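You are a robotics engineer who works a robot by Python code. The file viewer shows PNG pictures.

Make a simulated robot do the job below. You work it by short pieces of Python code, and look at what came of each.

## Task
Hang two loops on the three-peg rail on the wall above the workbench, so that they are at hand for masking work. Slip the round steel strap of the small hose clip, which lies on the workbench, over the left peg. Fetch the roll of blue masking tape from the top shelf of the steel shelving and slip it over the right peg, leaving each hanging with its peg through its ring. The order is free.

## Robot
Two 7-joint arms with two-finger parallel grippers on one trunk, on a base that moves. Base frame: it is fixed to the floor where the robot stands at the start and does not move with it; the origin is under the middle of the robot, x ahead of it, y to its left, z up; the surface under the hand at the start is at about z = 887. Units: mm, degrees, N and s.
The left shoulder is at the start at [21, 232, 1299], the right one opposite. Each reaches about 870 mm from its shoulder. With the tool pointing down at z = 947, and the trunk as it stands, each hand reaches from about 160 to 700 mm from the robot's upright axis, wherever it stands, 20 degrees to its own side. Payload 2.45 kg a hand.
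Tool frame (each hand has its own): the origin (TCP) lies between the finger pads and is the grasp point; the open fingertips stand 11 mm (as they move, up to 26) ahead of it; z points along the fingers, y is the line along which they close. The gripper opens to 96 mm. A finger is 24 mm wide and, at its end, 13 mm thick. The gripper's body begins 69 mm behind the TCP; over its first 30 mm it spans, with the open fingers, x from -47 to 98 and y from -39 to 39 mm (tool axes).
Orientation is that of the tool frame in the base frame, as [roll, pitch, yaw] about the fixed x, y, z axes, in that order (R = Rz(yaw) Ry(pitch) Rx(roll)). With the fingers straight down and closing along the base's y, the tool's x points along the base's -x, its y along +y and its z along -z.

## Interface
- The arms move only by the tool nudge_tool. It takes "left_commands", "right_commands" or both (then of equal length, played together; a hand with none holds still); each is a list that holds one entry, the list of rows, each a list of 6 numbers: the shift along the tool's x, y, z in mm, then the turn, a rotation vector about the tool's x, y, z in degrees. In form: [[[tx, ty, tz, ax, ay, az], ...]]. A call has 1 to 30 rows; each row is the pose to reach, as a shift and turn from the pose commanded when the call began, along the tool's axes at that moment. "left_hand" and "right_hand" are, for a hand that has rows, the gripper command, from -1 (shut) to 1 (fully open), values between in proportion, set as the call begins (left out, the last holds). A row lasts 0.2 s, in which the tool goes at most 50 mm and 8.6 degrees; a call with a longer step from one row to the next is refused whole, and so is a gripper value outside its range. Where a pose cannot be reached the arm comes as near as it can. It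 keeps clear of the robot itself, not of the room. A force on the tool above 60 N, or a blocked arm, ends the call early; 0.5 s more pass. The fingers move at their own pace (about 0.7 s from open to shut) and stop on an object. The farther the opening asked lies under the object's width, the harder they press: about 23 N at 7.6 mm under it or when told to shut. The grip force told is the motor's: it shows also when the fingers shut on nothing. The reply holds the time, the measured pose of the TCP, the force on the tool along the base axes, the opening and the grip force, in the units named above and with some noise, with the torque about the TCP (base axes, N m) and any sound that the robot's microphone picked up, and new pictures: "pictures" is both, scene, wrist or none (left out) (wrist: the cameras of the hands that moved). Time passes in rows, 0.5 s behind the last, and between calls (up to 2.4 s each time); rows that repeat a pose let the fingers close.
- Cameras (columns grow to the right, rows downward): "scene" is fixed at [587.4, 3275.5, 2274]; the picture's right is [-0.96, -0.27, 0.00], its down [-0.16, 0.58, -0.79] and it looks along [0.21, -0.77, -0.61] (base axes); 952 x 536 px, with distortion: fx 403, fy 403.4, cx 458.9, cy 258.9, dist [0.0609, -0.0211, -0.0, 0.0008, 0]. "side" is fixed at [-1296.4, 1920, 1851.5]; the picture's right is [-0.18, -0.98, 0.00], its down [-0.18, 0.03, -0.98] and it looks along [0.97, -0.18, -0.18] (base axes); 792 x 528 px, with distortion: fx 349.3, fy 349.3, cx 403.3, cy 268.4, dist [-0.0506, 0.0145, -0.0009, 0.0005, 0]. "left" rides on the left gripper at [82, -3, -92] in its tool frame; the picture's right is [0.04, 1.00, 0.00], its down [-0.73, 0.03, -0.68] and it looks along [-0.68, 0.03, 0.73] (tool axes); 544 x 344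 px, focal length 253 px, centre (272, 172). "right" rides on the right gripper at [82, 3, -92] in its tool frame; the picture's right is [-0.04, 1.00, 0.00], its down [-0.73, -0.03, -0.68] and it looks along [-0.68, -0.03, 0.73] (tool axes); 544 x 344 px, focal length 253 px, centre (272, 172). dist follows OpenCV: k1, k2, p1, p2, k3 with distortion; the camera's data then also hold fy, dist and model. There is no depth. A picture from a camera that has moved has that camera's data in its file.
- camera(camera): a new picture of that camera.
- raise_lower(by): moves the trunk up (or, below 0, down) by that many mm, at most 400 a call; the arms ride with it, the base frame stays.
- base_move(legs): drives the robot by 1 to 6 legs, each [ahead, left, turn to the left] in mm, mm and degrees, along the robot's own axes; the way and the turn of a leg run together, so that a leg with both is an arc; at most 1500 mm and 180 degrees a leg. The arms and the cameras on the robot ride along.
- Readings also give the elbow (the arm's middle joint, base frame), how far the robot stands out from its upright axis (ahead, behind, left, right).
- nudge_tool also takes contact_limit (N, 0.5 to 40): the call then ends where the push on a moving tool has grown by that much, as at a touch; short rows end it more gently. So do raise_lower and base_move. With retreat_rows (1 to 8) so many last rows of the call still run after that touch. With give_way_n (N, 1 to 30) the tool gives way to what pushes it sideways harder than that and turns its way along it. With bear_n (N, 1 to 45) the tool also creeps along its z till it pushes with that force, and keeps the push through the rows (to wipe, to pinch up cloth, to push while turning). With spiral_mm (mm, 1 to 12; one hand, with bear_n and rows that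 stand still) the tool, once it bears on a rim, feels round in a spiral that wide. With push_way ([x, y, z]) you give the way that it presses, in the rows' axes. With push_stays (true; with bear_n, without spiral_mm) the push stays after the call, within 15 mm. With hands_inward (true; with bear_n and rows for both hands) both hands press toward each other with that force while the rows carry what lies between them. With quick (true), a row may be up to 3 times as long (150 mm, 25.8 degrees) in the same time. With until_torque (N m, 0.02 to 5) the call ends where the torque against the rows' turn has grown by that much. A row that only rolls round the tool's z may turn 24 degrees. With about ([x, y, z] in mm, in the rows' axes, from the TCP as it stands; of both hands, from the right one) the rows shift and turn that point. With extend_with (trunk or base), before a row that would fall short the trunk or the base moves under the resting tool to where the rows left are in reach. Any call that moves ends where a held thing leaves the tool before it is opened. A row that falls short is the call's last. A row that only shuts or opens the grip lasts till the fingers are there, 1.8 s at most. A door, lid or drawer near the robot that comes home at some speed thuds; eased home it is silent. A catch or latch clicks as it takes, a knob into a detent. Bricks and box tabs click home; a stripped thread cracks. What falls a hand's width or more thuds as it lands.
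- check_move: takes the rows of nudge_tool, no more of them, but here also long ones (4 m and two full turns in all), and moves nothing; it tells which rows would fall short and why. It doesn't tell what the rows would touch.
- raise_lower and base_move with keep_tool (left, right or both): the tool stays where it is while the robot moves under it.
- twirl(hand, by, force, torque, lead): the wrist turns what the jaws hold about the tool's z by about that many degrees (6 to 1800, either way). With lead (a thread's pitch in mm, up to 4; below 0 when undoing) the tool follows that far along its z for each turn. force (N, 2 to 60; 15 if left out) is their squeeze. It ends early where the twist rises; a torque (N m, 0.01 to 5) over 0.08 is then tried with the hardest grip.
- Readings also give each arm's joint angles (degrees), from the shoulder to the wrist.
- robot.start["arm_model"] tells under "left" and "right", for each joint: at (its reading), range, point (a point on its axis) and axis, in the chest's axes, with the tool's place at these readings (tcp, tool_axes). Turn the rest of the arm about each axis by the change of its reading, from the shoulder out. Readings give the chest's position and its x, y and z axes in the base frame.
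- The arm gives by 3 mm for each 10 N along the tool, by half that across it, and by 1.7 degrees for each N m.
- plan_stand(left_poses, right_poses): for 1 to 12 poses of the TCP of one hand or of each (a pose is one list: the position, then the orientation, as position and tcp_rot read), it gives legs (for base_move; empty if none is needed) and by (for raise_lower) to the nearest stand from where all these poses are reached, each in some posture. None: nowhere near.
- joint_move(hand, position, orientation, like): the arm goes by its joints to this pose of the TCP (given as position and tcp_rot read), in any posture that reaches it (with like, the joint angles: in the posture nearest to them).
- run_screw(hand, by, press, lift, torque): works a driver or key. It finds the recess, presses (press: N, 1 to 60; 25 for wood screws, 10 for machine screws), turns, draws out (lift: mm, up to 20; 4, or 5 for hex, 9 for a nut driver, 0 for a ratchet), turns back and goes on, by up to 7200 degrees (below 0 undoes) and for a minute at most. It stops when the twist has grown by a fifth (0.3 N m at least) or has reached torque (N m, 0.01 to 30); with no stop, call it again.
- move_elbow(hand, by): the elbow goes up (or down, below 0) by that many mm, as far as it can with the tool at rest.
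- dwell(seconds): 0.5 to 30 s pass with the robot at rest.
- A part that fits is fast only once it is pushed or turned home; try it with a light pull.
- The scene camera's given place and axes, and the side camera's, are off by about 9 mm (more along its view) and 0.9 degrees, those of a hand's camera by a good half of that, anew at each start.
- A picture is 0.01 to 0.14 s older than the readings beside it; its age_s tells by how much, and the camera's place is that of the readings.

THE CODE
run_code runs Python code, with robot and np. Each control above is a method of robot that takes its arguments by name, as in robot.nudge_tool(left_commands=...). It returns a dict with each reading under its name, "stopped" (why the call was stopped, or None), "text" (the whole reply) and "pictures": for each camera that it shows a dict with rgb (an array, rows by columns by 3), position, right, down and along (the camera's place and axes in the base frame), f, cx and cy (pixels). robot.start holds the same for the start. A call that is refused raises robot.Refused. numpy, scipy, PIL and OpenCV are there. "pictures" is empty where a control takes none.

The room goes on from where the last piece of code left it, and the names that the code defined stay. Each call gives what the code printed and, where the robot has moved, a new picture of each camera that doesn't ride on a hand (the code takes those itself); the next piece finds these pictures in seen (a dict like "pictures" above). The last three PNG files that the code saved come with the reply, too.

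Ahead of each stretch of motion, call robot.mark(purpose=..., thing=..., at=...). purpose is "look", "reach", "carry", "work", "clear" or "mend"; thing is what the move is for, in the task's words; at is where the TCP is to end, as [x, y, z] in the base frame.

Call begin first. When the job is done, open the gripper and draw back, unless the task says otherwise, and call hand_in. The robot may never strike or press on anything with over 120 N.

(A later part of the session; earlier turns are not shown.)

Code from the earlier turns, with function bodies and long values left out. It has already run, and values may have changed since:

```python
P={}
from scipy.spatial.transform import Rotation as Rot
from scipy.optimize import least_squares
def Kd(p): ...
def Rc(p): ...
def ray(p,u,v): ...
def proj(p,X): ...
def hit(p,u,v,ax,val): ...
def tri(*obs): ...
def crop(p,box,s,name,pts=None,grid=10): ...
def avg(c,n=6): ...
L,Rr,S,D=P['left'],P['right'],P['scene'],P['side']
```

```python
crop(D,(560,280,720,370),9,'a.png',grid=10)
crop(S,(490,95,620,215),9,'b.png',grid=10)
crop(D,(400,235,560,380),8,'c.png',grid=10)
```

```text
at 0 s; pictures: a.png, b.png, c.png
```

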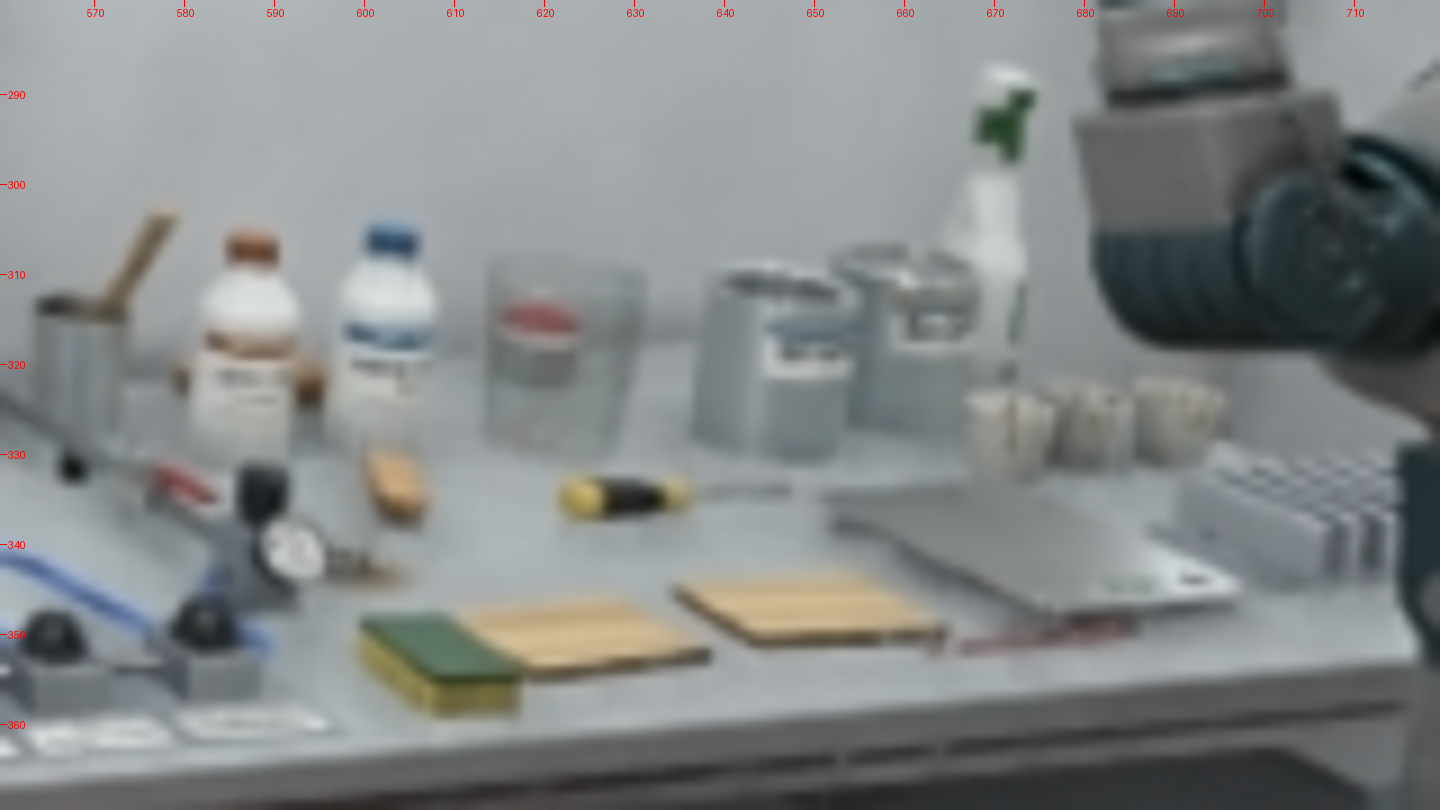

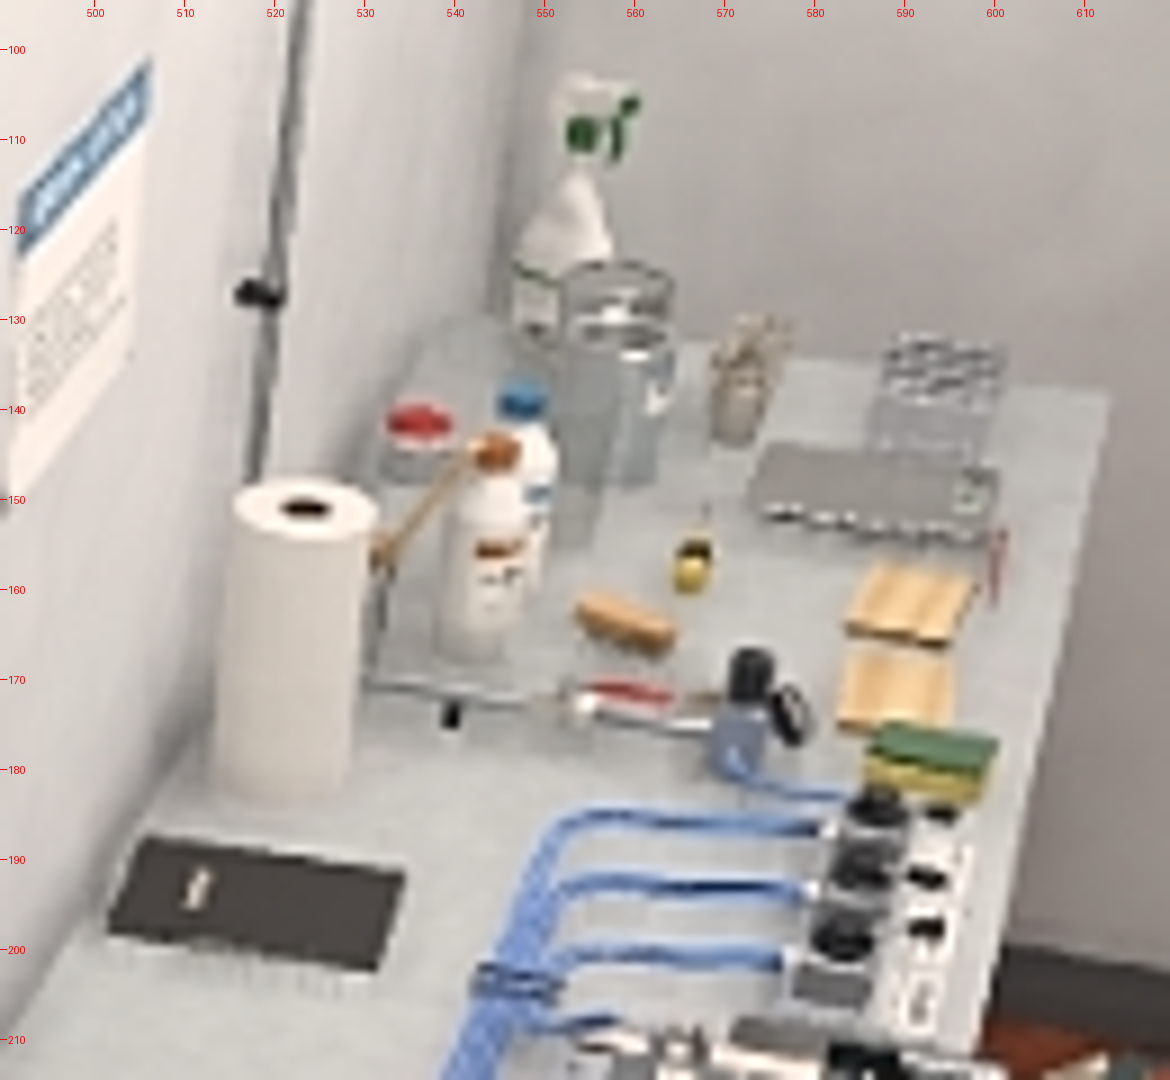

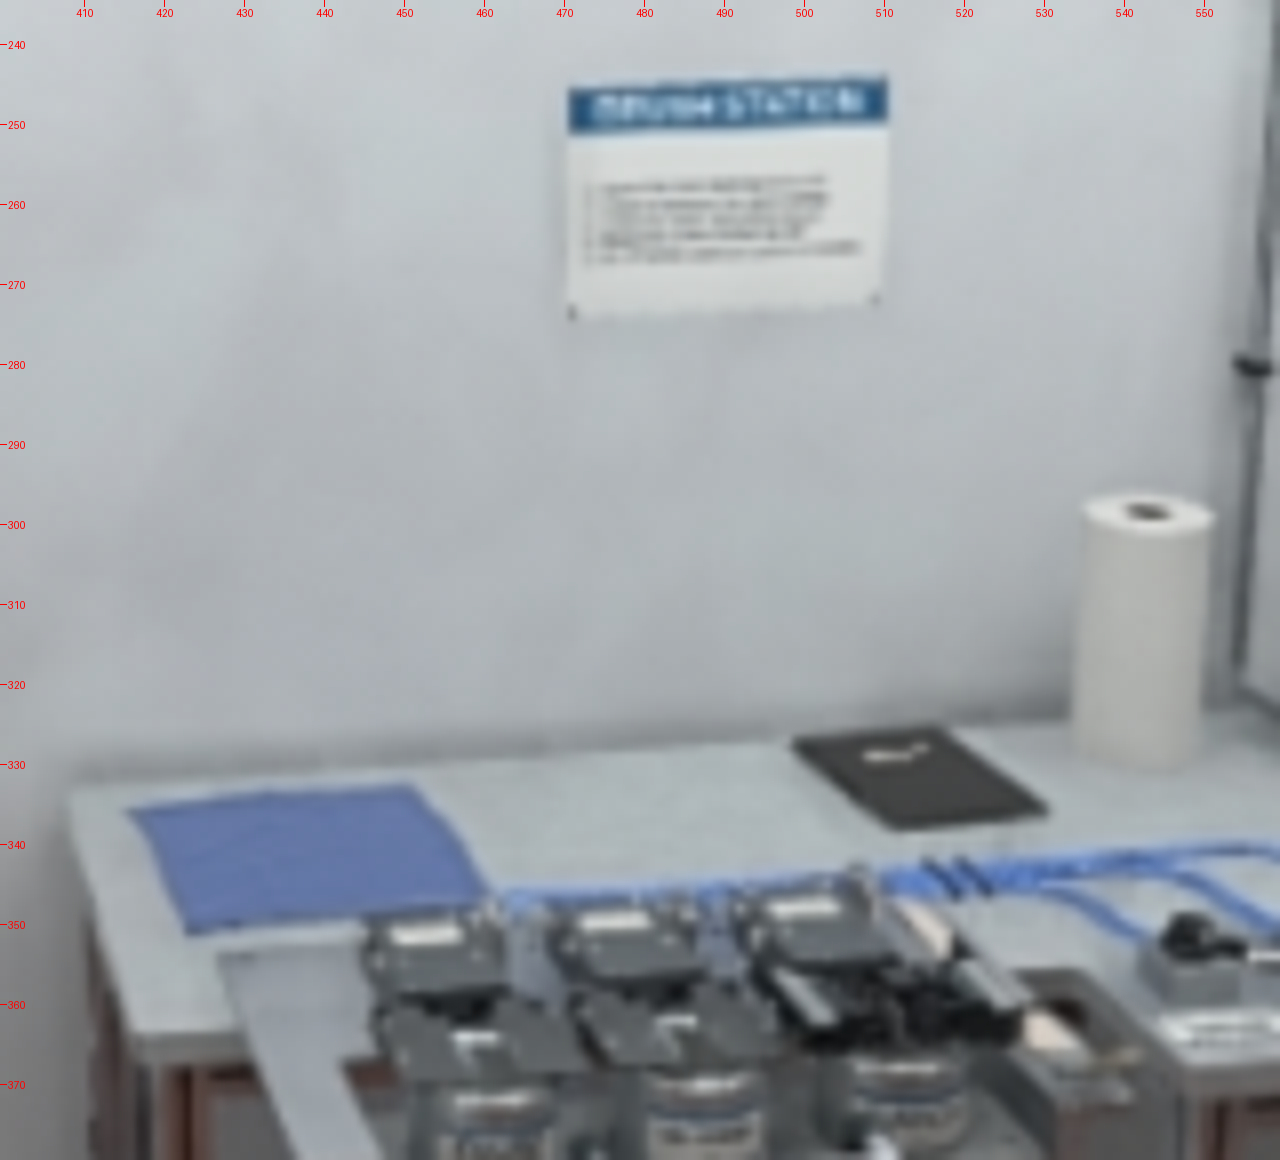

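```python
crop(D,(645,190,745,270),12,'a.png',grid=10,pts=proj(D,[[375.4,70.2+54,1561],[375.4,70.2-54,1561],[340.7,-177.1+54,1531],[340.7,-177.1-54,1531]]))
crop(S,(600,20,680,90),14,'b.png',grid=10,pts=proj(S,[[375.4,70.2+54,1561],[375.4,70.2-54,1561],[340.7,-177.1+54,1531],[340.7,-177.1-54,1531]]))
crop(Rr,(100,0,320,220),5,'c.png',grid=20)
```

```text
at 0 s; pictures: a.png, b.png, c.png
```

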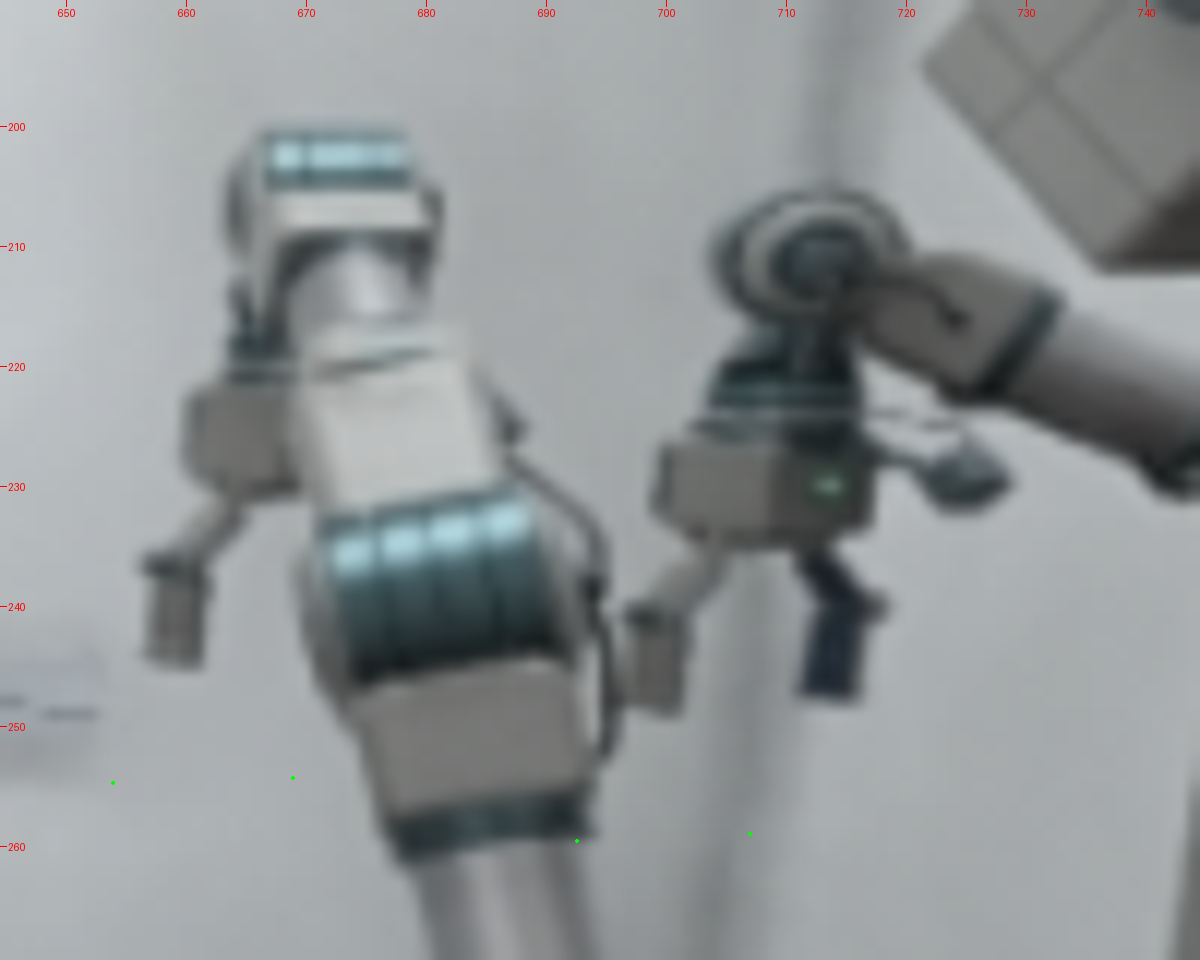

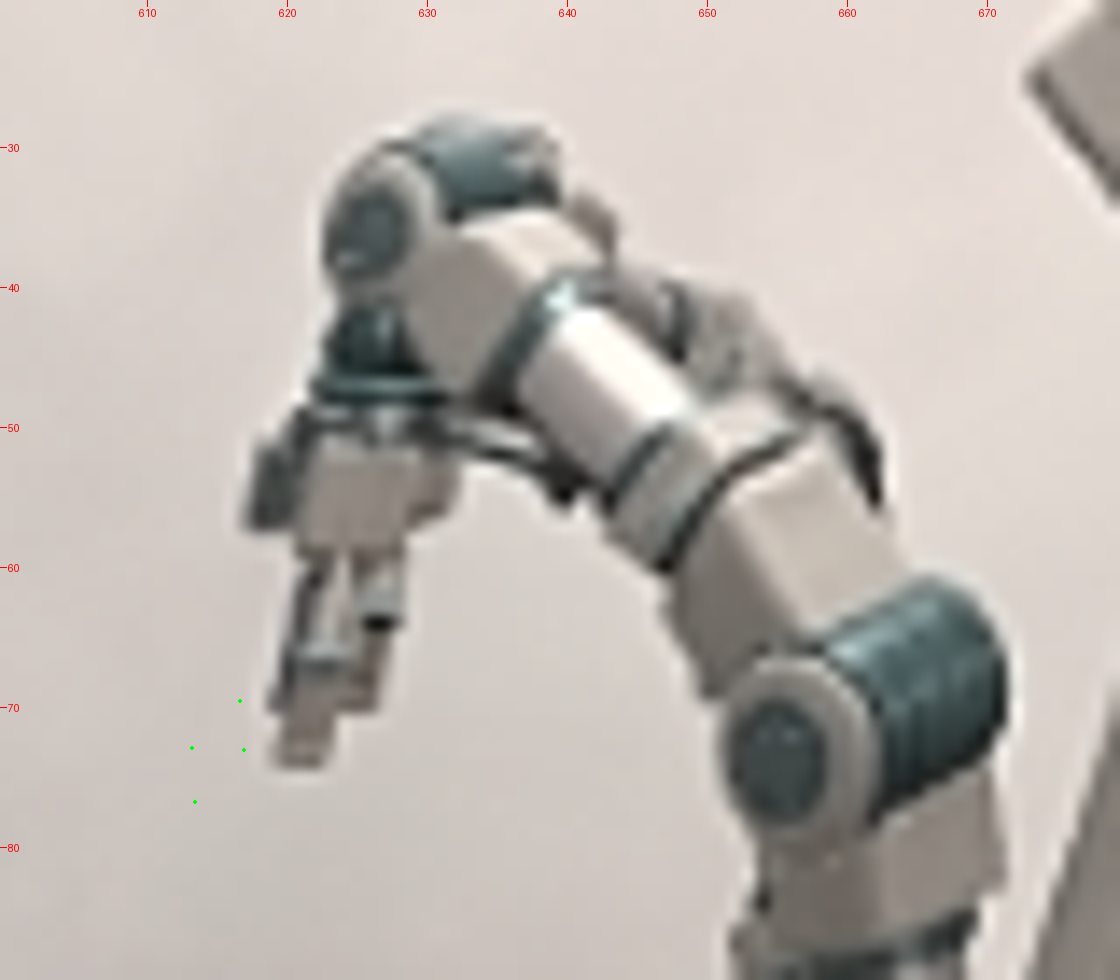

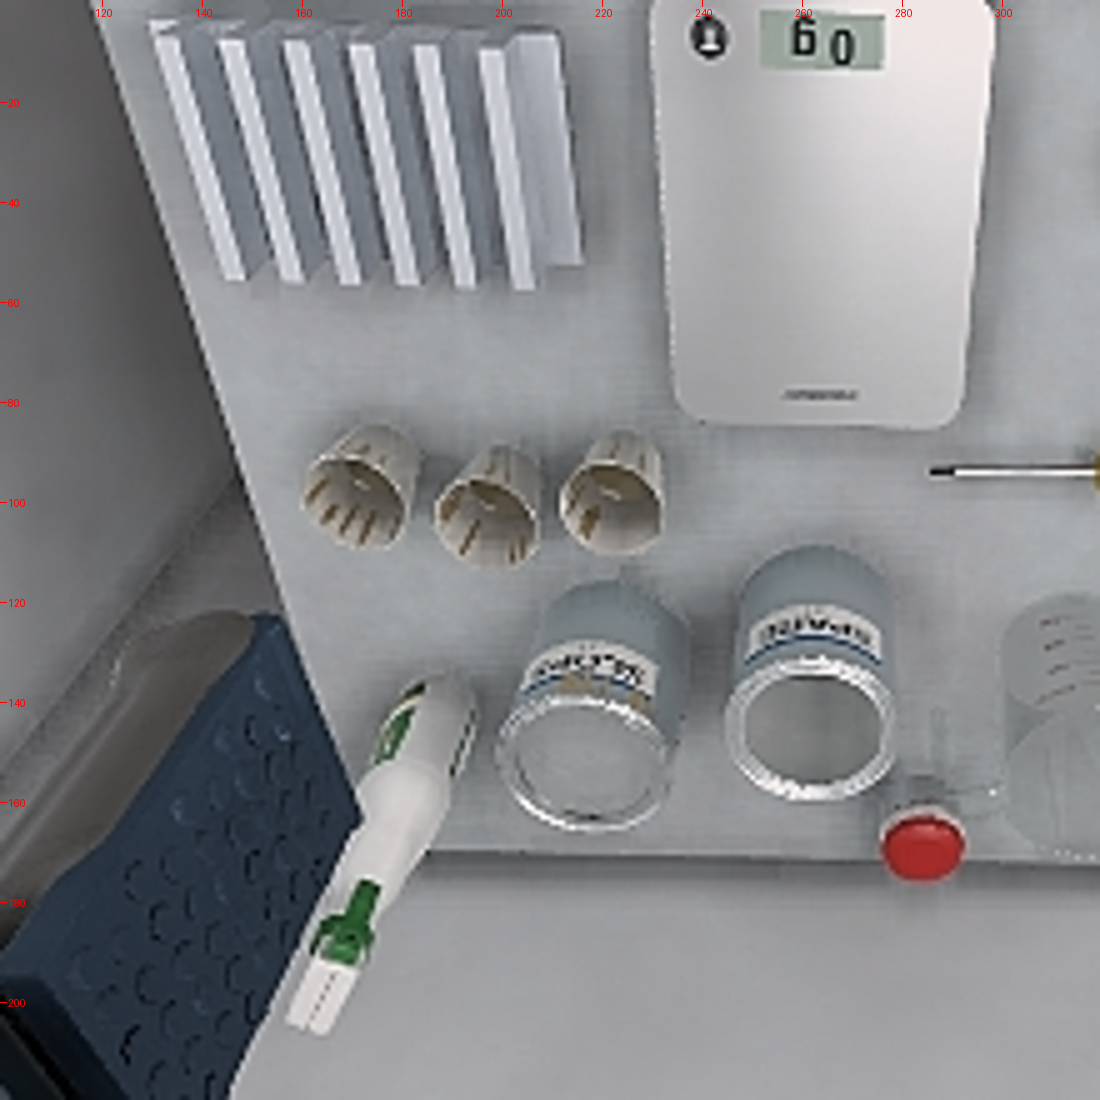

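```python
crop(S,(290,240,490,360),7,'a.png',grid=10)
crop(D,(140,200,260,270),11,'b.png',grid=10)
crop(L,(340,220,544,344),6,'c.png',grid=10)
```

```text
at 0 s; pictures: a.png, b.png, c.png
```

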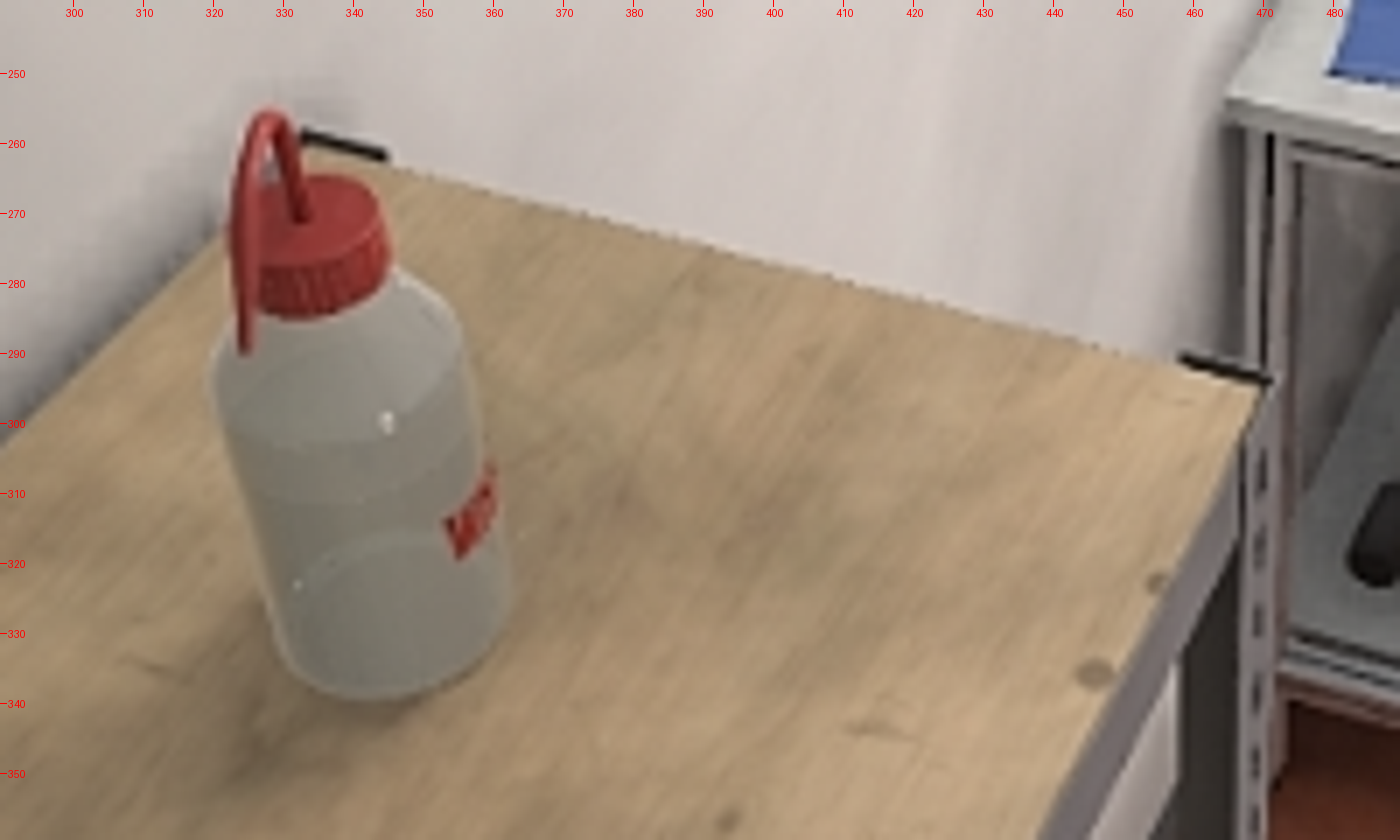

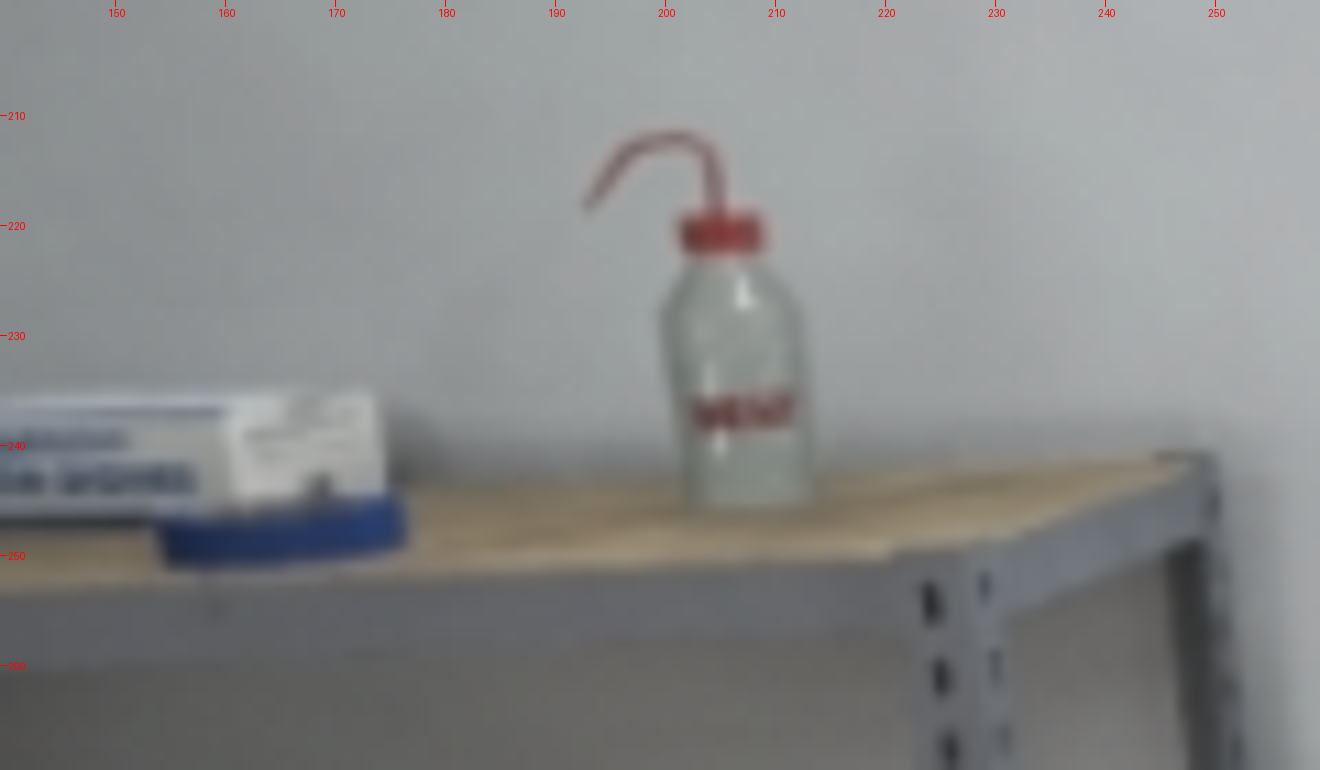

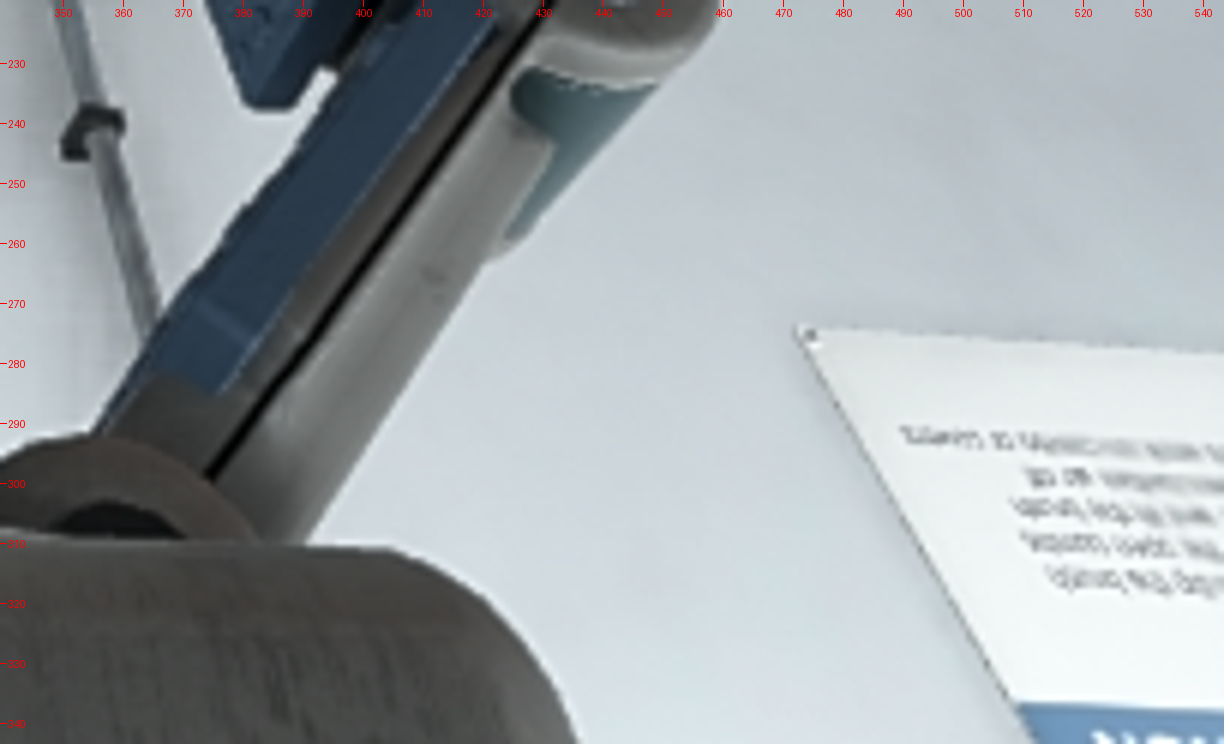

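```python
for c in P: P[c]['cam']=c
IM={'L':P['left'],'R':P['right'],'S':P['scene'],'D':P['side']}
OBS={
'red':dict(L=(208.9,155.9),R=(283.9,169.3),S=(536.2,141.3),D=(619.5,314.7)),
'blue':dict(L=(277.3,158.7),S=(547.5,138.3),D=(603.3,305.1)),
'orange':dict(L=(315.7,162.5),S=(544.6,143.8),D=(587.7,305.9)),
'nb1':dict(L=(430.5,132.9),R=(515.9,129.5),S=(534.6,191.4),D=(530.5,335.8)),
'nb2':dict(L=(470.9,135.3),S=(531.5,202.5),D=(511.4,338)),
'nb3':dict(L=(442.9,176.9),R=(522.9,173.1),S=(501.3,198.2),D=(498.3,327)),
'nb4':dict(S=(505.5,187.4),D=(517,325.4)),
'w1':dict(L=(231.5,24.9),R=(323.3,38.1),D=(654.5,342.8),S=(586.7,157)),
'w2':dict(L=(282.7,35.3),R=(373.9,43.7),D=(634.5,344.2),S=(583.5,164.2)),
'w3':dict(L=(303.1,33.3),R=(395.9,40.3),D=(628.4,345.7)),
'w4':dict(L=(353.3,36.5),R=(449.5,38.9),S=(582.6,174.6)),
'gauge':dict(L=(387.9,57.1),R=(488.5,56.9),D=(592.3,340.6)),
'sd':dict(L=(203.1,78.7),R=(285.5,93.7),D=(647.5,333.9)),
'rack':dict(L=(126.9,29.5),R=(216.3,52.3)),
'logo':dict(L=(177.9,60.7),R=(263.7,78.5)),
'cl1':dict(L=(528.5,177.9),D=(451.1,332.6),S=(490.3,226.3)),
'cl2':dict(D=(415.5,335.8),S=(479.5,250)),
'cl3':dict(D=(423,351.5),S=(524.8,259.3)),
'bBL':dict(D=(408,333.3),S=(464.8,253.3)),
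'bFL':dict(D=(415.8,363.9),S=(551,273)),
'paper':dict(D=(543,298.5),S=(523.5,150.9)),
'pclip':dict(D=(556,280.4),S=(518.4,127.2),L=(355,241.5)),
'sTR':dict(D=(510.4,244),S=(506.2,100.9)),
'sTL':dict(D=(470.6,245.6),S=(491.6,116.2)),
'sscrew':dict(D=(508.9,271.9),S=(503.9,133.9),L=(474.6,275.2)),
'f1':dict(D=(658.9,245.1),S=(620.9,74.4)),
'f2':dict(D=(699.1,249.1)),
'f3':dict(D=(713.5,247.8),S=(624.6,70.4)),
'foot1':dict(D=(423.5,482.8),S=(527.5,369.5)),
'foot2':dict(D=(541.2,490.8),S=(569.3,304)),
'cap':dict(S=(332.7,270.5),D=(204.6,219)),
'spout':dict(S=(324.3,290),D=(192.7,218.7)),
'shFR':dict(S=(471.3,293.5),D=(226.5,249.3)),
'shBR':dict(S=(332.5,258),D=(249.7,240.7)),
'rRT':dict(L=(43.5,313.5),S=(543.5,65),D=(653,245)),
'rRB':dict(L=(56.5,292.3),D=(652.5,250.5)),
'rLT':dict(S=(531.7,79),D=(599.8,246.5)),
'rLB':dict(S=(531.3,85.5),D=(599.8,252.5)),
'pRb':dict(L=(84,303.5),D=(644,248)),
'pRt':dict(L=(65.8,293.5),S=(551.8,70.7),D=(652.5,248.8)),
'clip':dict(L=(342,74.3),R=(430.3,77.3)),
}
FIX={'f1':((375.4,124.7,1561.4),3),'f2':((340.7,-122.6,1530.8),3),'f3':((340.7,-231.6,1530.8),3)}
ZF={'cl1':(889,2),'cl2':(889,2),'cl3':(889,2),'bBL':(887,2),'bFL':(887,2),'foot1':(5,5),'foot2':(5,5),'clip':(892,3)}
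CAMS=['left','right','scene','side']
COR={c:np.zeros(6) for c in CAMS}
def cor(p,c6=None):
    if c6 is None: c6=COR[p['cam']]
    q=dict(p); R=Rc(p); R2=Rot.from_rotvec(np.radians(c6[3:])).as_matrix()@R
    q['position']=np.array(p['position'])+R.T@c6[:3]; q['right'],q['down'],q['along']=R2
    return q
PT={}
def BA(extra=None,verbose=True):
    names=list(OBS)
    X0=[PT[n] if n in PT else (np.array(FIX[n][0]) if n in FIX else tri(*[(cor(IM[k]),*uv) for k,uv in OBS[n].items()])[0]) for n in names]
    def res(x,rep=False):
        C={c:x[6*i:6*i+6] for i,c in enumerate(CAMS)}; X=x[24:].reshape(-1,3); out=[]
        for c in CAMS:
            s=np.array([3,3,4,.4,.4,.4]) if c in('left','right') else np.array([7,7,12,.9,.9,.9])
            out+=list(C[c]/s)
        for k,p in IM.items():
            q=cor(p,C[p['cam']]); idx=[i for i,n in enumerate(names) if k in OBS[n]]
            if not idx: continue
            e=proj(q,X[idx])-np.array([OBS[names[i]][k] for i in idx])
            if rep:
                for i,ee in zip(idx,e):
                    if np.linalg.norm(ee)>1.0: print('  res',k,names[i],ee)
            out+=list(e.ravel()/0.5)
        for i,n in enumerate(names):
            if n in FIX: out+=list((X[i]-FIX[n][0])/FIX[n][1])
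            if n in ZF: out.append((X[i,2]-ZF[n][0])/ZF[n][1])
        if extra: out+=list(extra(C,dict(zip(names,X))))
        return np.array(out)
    s=least_squares(res,np.r_[np.concatenate([COR[c] for c in CAMS]),np.ravel(X0)],loss='soft_l1',f_scale=2,x_scale='jac')
    res(s.x,True)
    for i,c in enumerate(CAMS): COR[c]=s.x[6*i:6*i+6]; print(c,COR[c])
    for n,X in zip(names,s.x[24:].reshape(-1,3)):
        PT[n]=X
        if verbose: print(n,X.round(1))
BA()
```

```text
res S f3 [-0.13 -2.46]
left [ 0.3   1.5  -6.02  0.02  0.14  0.44]
right [ 1.52  1.39  4.74  0.46 -0.17 -0.03]
scene [-1.05 -2.99  9.03  0.44  0.38  0.98]
side [ 0.27  0.42  1.68  0.72  0.59 -1.21]
red [ 899.6 -148.8  939.4]
blue [ 791.7   99.9 1069.6]
orange [ 800.4  220.3 1070.8]
nb1 [790.4 660.8 892. ]
nb2 [791.3 811.6 892.5]
nb3 [1000.3  813.   895.5]
nb4 [1000.6  658.6  894.6]
w1 [469.7 -40.9 899. ]
w2 [489.4  98.1 896.4]
w3 [482.1 154.1 897.4]
w4 [483.4 294.3 899.9]
gauge [520.  390.8 940.6]
sd [ 626.1 -141.2  890.2]
rack [ 497.1 -333.6  888. ]
logo [ 571.4 -205.6  899.5]
cl1 [ 992.4 1181.   890. ]
cl2 [ 995.  1442.3  889.4]
cl3 [ 731.7 1450.4  889. ]
bBL [1068.7 1486.7  885.5]
bFL [ 578.8 1529.1  887.5]
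paper [ 920.6  505.9 1116.6]
pclip [ 993.8  359.4 1225. ]
sTR [1035.8  721.3 1508.9]
sTL [1059.6 1016.6 1508. ]
sscrew [1033.   726.  1306.1]
f1 [ 376.   124.7 1561.8]
f2 [ 339.1 -123.8 1530.6]
f3 [ 339.3 -231.3 1529.3]
foot1 [ 611.  1486.4    1.9]
foot2 [387.2 762.1   2.7]
cap [1001.4 2743.5 1759.5]
spout [ 982.  2803.9 1765.2]
shFR [ 762.2 2560.1 1599.9]
shBR [1158.6 2531.8 1598.7]
rRT [ 952.  -436.  1466.3]
rRB [ 943.1 -429.1 1422. ]
rLT [ 981.3   15.7 1468. ]
rLB [ 978.9   13.2 1422.4]
pRb [ 950.7 -355.7 1443.2]
pRt [ 873.5 -355.3 1450.2]
clip [591.  289.1 892.1]
at 0 s; pictures: none, as the robot has not moved
```

```python
L,Rr,S,D=[cor(IM[k]) for k in 'LRSD']
crop(D,(590,340,792,528),6,'a.png',grid=10)
crop(S,(540,170,700,300),8,'b.png',grid=10)
print('wheel FL',hit(D,642,500,2,0))
print('wheel BL',hit(S,649,277,2,0))
print('cab LFbot',hit(D,643,475,2,0),'LB',hit(D,603,435,2,0))
print('bench front',hit(D,548,367.5,2,887),hit(D,714,353,2,887),hit(S,612.5,138,2,887))
print('right wall',hit(S,700,224,2,0),hit(S,940,265,2,0))
print('barrel top',tri((S,617,378),(D,339,435)), 'bottom near', hit(S,592,498,2,0),hit(S,550,458,2,0))
print('station',tri((S,597.5,269),(D,437,380)),tri((S,612.5,253),(D,474.5,383)))
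print('shelf feet',hit(D,257,489,2,0),hit(D,119,500,2,0))
def cp(box,s,pts): return [(box[0]+x/s-.5,box[1]+y/s-.5) for x,y in pts]
def circ(X):
    X=np.array(X)[:,:2];A=np.c_[2*X,np.ones(len(X))];s=np.linalg.lstsq(A,(X**2).sum(1),rcond=None)[0]
    r=np.sqrt(s[2]+s[0]**2+s[1]**2);return s[:2],r,np.std(np.linalg.norm(X-s[:2],axis=1))
outer=cp((300,365),8,[(490,156),(380,172),(260,244),(166,430),(200,550),(290,620),(380,634),(530,590),(650,480),(693,340),(660,235),(580,175)])
inner=cp((300,365),8,[(470,224),(350,262),(268,350),(250,420),(290,512),(400,551),(520,508),(595,420),(611,345),(570,260)])
for z in (1615,1620,1625): print(z,circ([hit(S,*q,2,z) for q in outer]),circ([hit(S,*q,2,z) for q in inner]))
print('tape',tri((S,353.5,412),(D,165,246)))
```

```text
wheel FL [185.11 196.33   0.  ]
wheel BL [-239.09  213.05    0.  ]
cab LFbot [352.66  26.34   0.  ] LB [769.03  -4.98   0.  ]
bench front [358.51 804.07 887.  ] [ 274.68 -280.79  887.  ] [ 268.21 -559.62  887.  ]
right wall [-786.29 -832.34    0.  ] [-2656.64  -712.02     0.  ]
barrel top (array([ 217.41, 1990.99,  738.33]), [0.6, 0.6]) bottom near [ 175.56 2178.93    0.  ] [ 403.12 2039.21    0.  ]
station (array([ 345.8 , 1460.31,  908.7 ]), [9.1, 9.1]) (array([ 270.31, 1281.24,  906.91]), [5.8, 5.8])
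shelf feet [ 768.43 2575.68    0.  ] [ 830.24 3446.88    0.  ]
1615 (array([ 877.82, 2931.61]), np.float64(56.66165003319655), np.float64(0.3390934961721094)) (array([ 877.62, 2932.11]), np.float64(38.599344664421054), np.float64(0.17777314842787853))
1620 (array([ 875.63, 2934.17]), np.float64(56.22970977514789), np.float64(0.33650853558313687)) (array([ 875.43, 2934.66]), np.float64(38.30509606975404), np.float64(0.17641795704953628))
1625 (array([ 873.45, 2936.73]), np.float64(55.79776951707229), np.float64(0.3339235749940992)) (array([ 873.25, 2937.21]), np.float64(38.010847475100945), np.float64(0.17506276567113832))
tape (array([ 876.13, 2933.98, 1619.44]), [0.4, 0.4])
at 0 s; pictures: a.png, b.png
```

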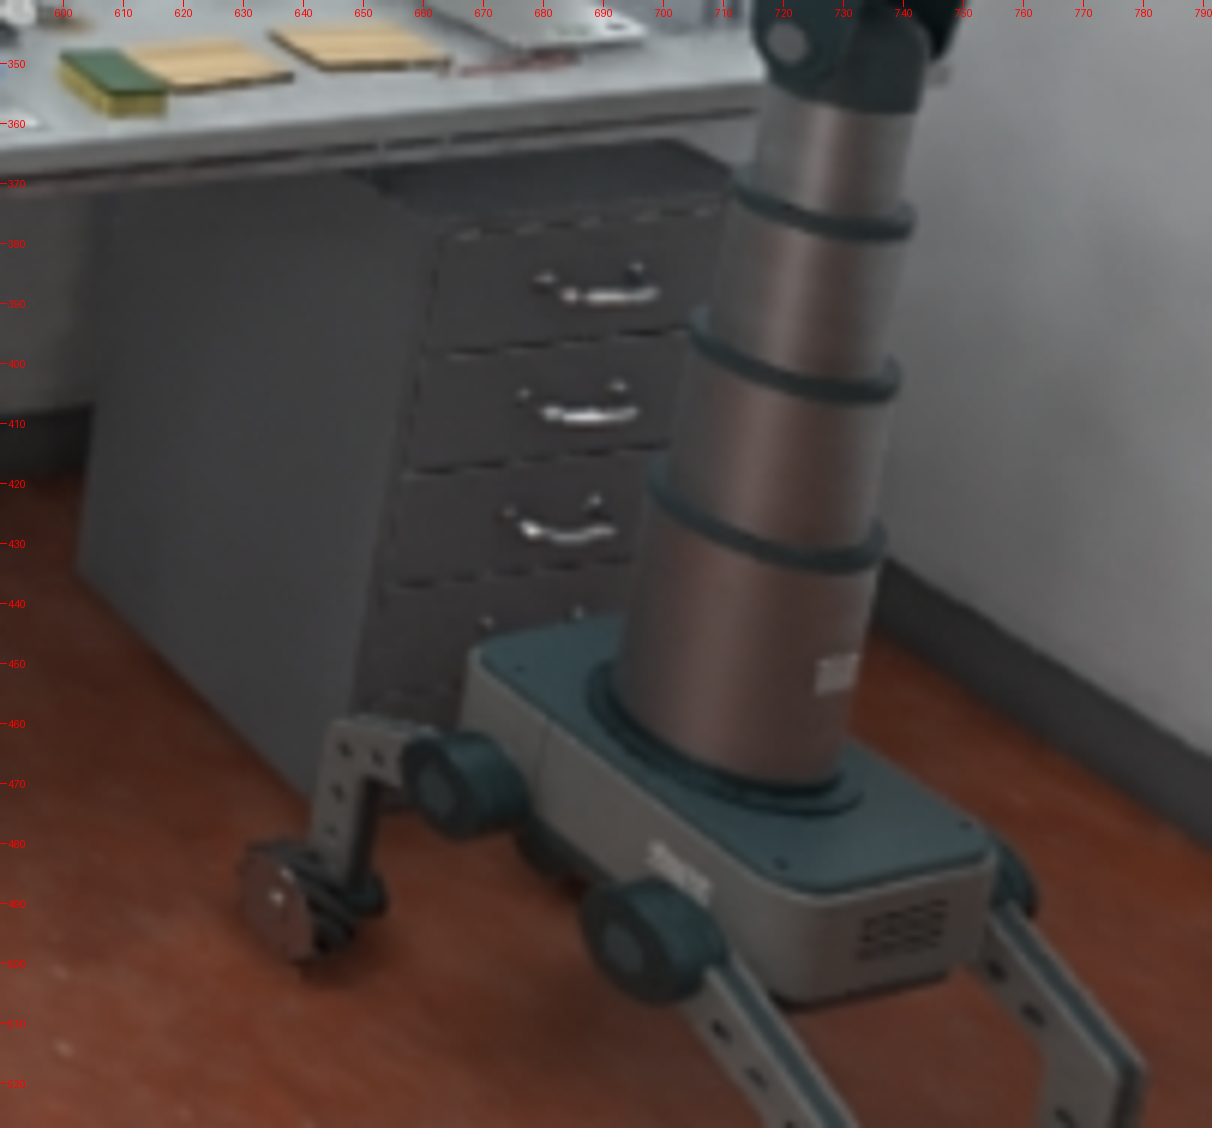

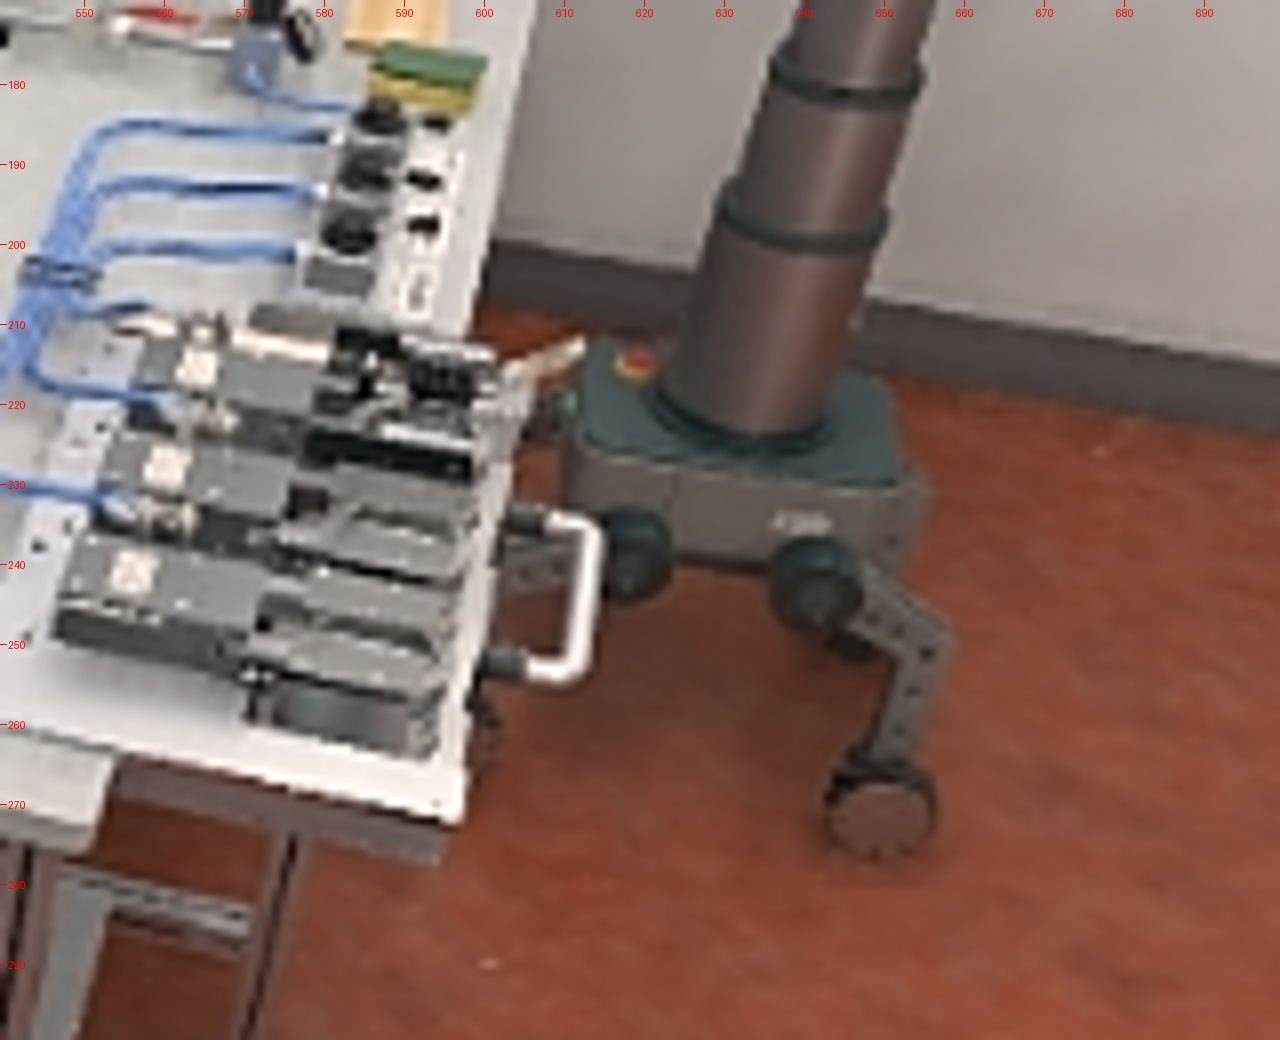

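```python
ST=dict(robot.start)
def upd(r):
    for k,v in r.items():
        if k not in('pictures',): ST[k]=v
    return r
def pose(h): return np.array(ST[h+'_position'],float),Rot.from_euler('xyz',ST[h+'_tcp_rot'],degrees=True)
def frame(z,x):
    z=np.array(z,float);z/=np.linalg.norm(z);x=np.array(x,float);x-=z*(x@z);x/=np.linalg.norm(x)
    return Rot.from_matrix(np.c_[x,np.cross(z,x),z])
def dirv(b,e=0):
    b,e=np.radians([b,e]);return np.array([np.cos(b)*np.cos(e),np.sin(b)*np.cos(e),np.sin(e)])
def down(b): return frame([0,0,-1],dirv(b))
def rows_of(h,poses):
    p0,R0=pose(h)
    return [[float(v) for v in np.r_[R0.inv().apply(np.array(p)-p0),(R0.inv()*R).as_rotvec(degrees=True)]] for p,R in poses]
def chk(h,poses): return robot.check_move(**{h+'_commands':[rows_of(h,poses)]})['text']
def eul(R): return [float(v) for v in R.as_euler('xyz',degrees=True)]
print('housing',hit(L,337,70,2,895),hit(L,333.3,74.7,2,895),hit(Rr,426,73.5,2,895),hit(Rr,420.5,78.5,2,895))
print('knob',tri((L,386.5,77.5),(Rr,489.5,77.5),(D,588.7,331.5),(S,573,167.5)))
for b in (-120,60):
    print(b,chk('left',[((520,250,1200),down(180+(b-180 if b>0 else b+180)*.6)),((591,289,1020),down(b)),((591,289,911),down(b))]))
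    print(robot.plan_stand(left_poses=[[591,289,911]+eul(down(b))])['text'])
for x in (1,-1):
    print(x,robot.plan_stand(left_poses=[[925,-55,1430]+eul(frame(dirv(-4),[0,0,x]))])['text'])
    print(x,robot.plan_stand(right_poses=[[915,-352,1410]+eul(frame(dirv(-4),[0,0,x]))])['text'])
```

```text
housing [578.14 270.1  895.  ] [592.86 261.9  895.  ] [577.32 270.24 895.  ] [591.82 259.53 895.  ]
knob (array([560.74, 387.57, 984.82]), [2.4, 4.0, 3.8, 3.2])
-120 every row is in reach
legs: [[0.0, 0.0, -15.0]]
by: -100.0
60 left hand would fall short: row 1, 2, 3 (row 1: joint 6, 7 at its end (1 is at the shoulder); short by 132.0 mm and 22.0 degrees; another posture of the arm reaches the last pose; with extend_with the robot looks for a place from which the rows are in reach)
legs: [[0.0, 0.0, -15.0]]
by: -100.0
solution.py:74: UserWarning: Gimbal lock detected. Setting third angle to zero since it is not possible to uniquely determine all angles.
1 legs: [[0.0, 0.0, -90.0]]
by: 0.0
1 legs: [[225.0, 225.0, 0.0], [0.0, 0.0, 30.0]]
by: 0.0
-1 legs: [[0.0, 0.0, -90.0]]
by: 0.0
-1 legs: [[225.0, 225.0, 0.0], [0.0, 0.0, 30.0]]
by: 0.0
at 0 s; pictures: scene, side
```

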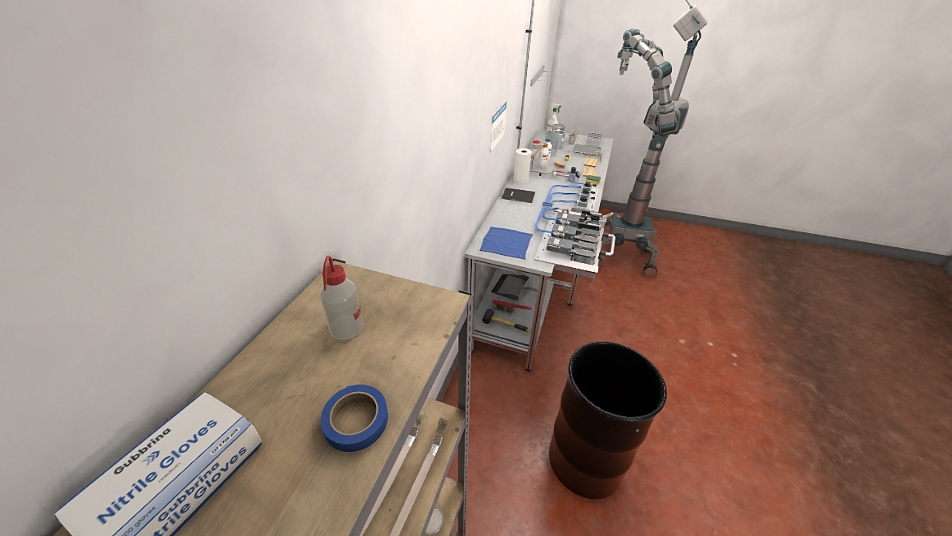

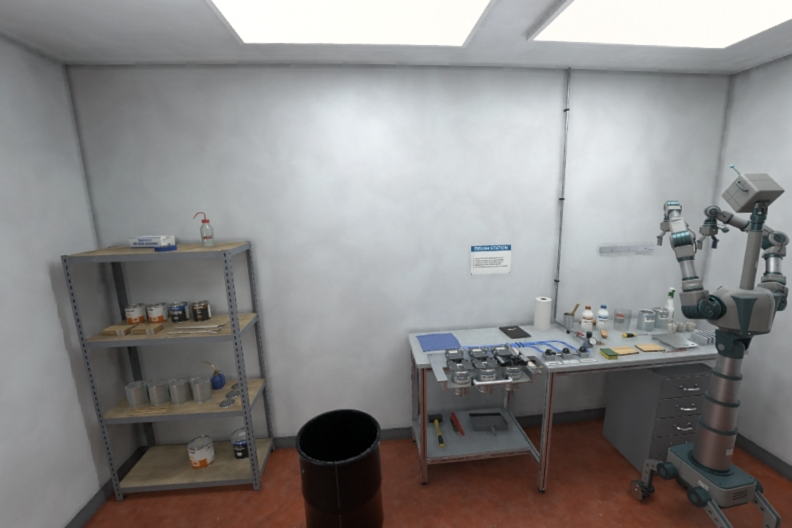

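```python
from scipy.spatial.transform import Slerp, RotationSpline
from scipy.interpolate import CubicSpline, PchipInterpolator
AM=robot.start['arm_model']
def fk(h,q):
    m=AM[h];R=np.eye(3);t=np.zeros(3);pts=[]
    for i in range(7):
        a=np.array(m['axis'][i]);a/=np.linalg.norm(a);p=np.array(m['point'][i]);pts.append(R@p+t)
        Ri=Rot.from_rotvec(a*np.radians(q[i]-m['at'][i])).as_matrix()
        t=R@(p-Ri@p)+t;R=R@Ri
    return R@np.array(m['tcp'])+t,R@np.array(m['tool_axes']).T,np.array(pts)
def chest(x,y,hd,z=1299):
    Rz=Rot.from_euler('z',hd,degrees=True).as_matrix();return np.array([x,y,z])+Rz@[3,0,0],Rz
def ik(h,p,R,q0,ch):
    c,Rz=ch;pl=Rz.T@(np.array(p)-c);Rl=Rz.T@R.as_matrix();rg=np.array(AM[h]['range']);q0=np.clip(q0,rg[:,0]+.01,rg[:,1]-.01)
    def f(q):
        a,B,_=fk(h,q);return np.r_[a-pl,3*Rot.from_matrix(Rl.T@B).as_rotvec(degrees=True),.05*(q-q0),.6*((q-rg.mean(1))/(np.ptp(rg,axis=1)/2))**3]
    s=least_squares(f,q0,bounds=(rg[:,0],rg[:,1]));return s.x,np.linalg.norm(s.fun[:6]),c+Rz@fk(h,s.x)[2][3]
def curve(wp,n=400):
    # smooth curve through waypoints [(p,R)]
    Ps=np.array([w[0] for w in wp],float);Rs=Rot.concatenate([w[1] for w in wp])
    d=np.maximum(np.linalg.norm(np.diff(Ps,axis=0),axis=1),5.5*np.degrees((Rs[:-1].inv()*Rs[1:]).magnitude()))+1e-6
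    s=np.r_[0,np.cumsum(d)];u=np.linspace(0,s[-1],n)
    return PchipInterpolator(s,Ps)(u),Slerp(s,Rs)(np.clip(u,0,s[-1]))
def path(h,wps,v=44,w=7.6,nmin=2,start=None):
    Pp,Rp=curve([start or pose(h)]+list(wps))
    c=np.r_[0,np.cumsum(np.maximum(np.linalg.norm(np.diff(Pp,axis=0),axis=1)/v,np.degrees((Rp[:-1].inv()*Rp[1:]).magnitude())/w)+1e-9)]
    n=nmin
    while True:
        k=np.arange(n);sp=np.minimum(1,np.minimum((k+1)/3,(n-k)/3.5))
        if sp.sum()>=c[-1]:break
        n+=1
    t=np.cumsum(sp)/sp.sum()*c[-1];t[-1]=c[-1]
    sl=Slerp(c,Rp)
    return [(np.array([np.interp(a,c,Pp[:,j]) for j in range(3)]),sl(a)) for a in t]
def sim(h,poses,q,ch,every=4):
    for i,(p,R) in enumerate(poses):
        q,e,el=ik(h,p,R,q,ch)
        if i%every==0 or i==len(poses)-1 or e>2: print(i,np.round(p),q.round(),round(e,1),el.round())
    return q
q=np.array(ST['left_joint angles'])
Rg=down(-122)
pa=path('left',[((591,289,1000),Rg),((591,289,912),Rg)]);q=sim('left',pa,q,chest(0,0,0))
print('wheel',hit(S,650,271.3,2,60),hit(D,636,490,2,60))
print('handles',[hit(D,u,v,0,x).round() for (u,v,x) in [(684,389,305),(698,388.5,298),(680.5,385.5,340),(695.5,384,333),(661.5,379,352),(711,373,325)]])
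```

```text
0 [ 383.   78. 1563.] [ 160.    5. -132.   55.  -19.  113. -141.] 0.0 [ 155.  240. 1617.]
4 [ 460.  156. 1451.] [ 153.   16. -137.   71.  -30.   98. -134.] 0.0 [ 190.  310. 1589.]
8 [ 529.  227. 1312.] [ 141.   24. -142.   77.  -40.   83. -125.] 0.0 [ 239.  356. 1535.]
12 [ 576.  274. 1155.] [ 125.   27. -145.   75.  -48.   68. -113.] 0.0 [ 290.  376. 1458.]
16 [591. 289. 985.] [ 105.   26. -144.   67.  -53.   55. -100.] 0.0 [ 331.  368. 1358.]
19 [591. 289. 912.] [  94.   25. -141.   60.  -56.   52. -101.] 0.0 [ 340.  360. 1301.]
wheel [-230.52  210.87   60.  ] [207.61 227.81  60.  ]
handles [array([ 305., -133.,  647.]), array([ 298., -235.,  640.]), array([ 340., -145.,  650.]), array([ 333., -255.,  649.]), array([352.,  -1., 709.]), array([ 325., -356.,  717.])]
at 0 s; pictures: none, as the robot has not moved
```

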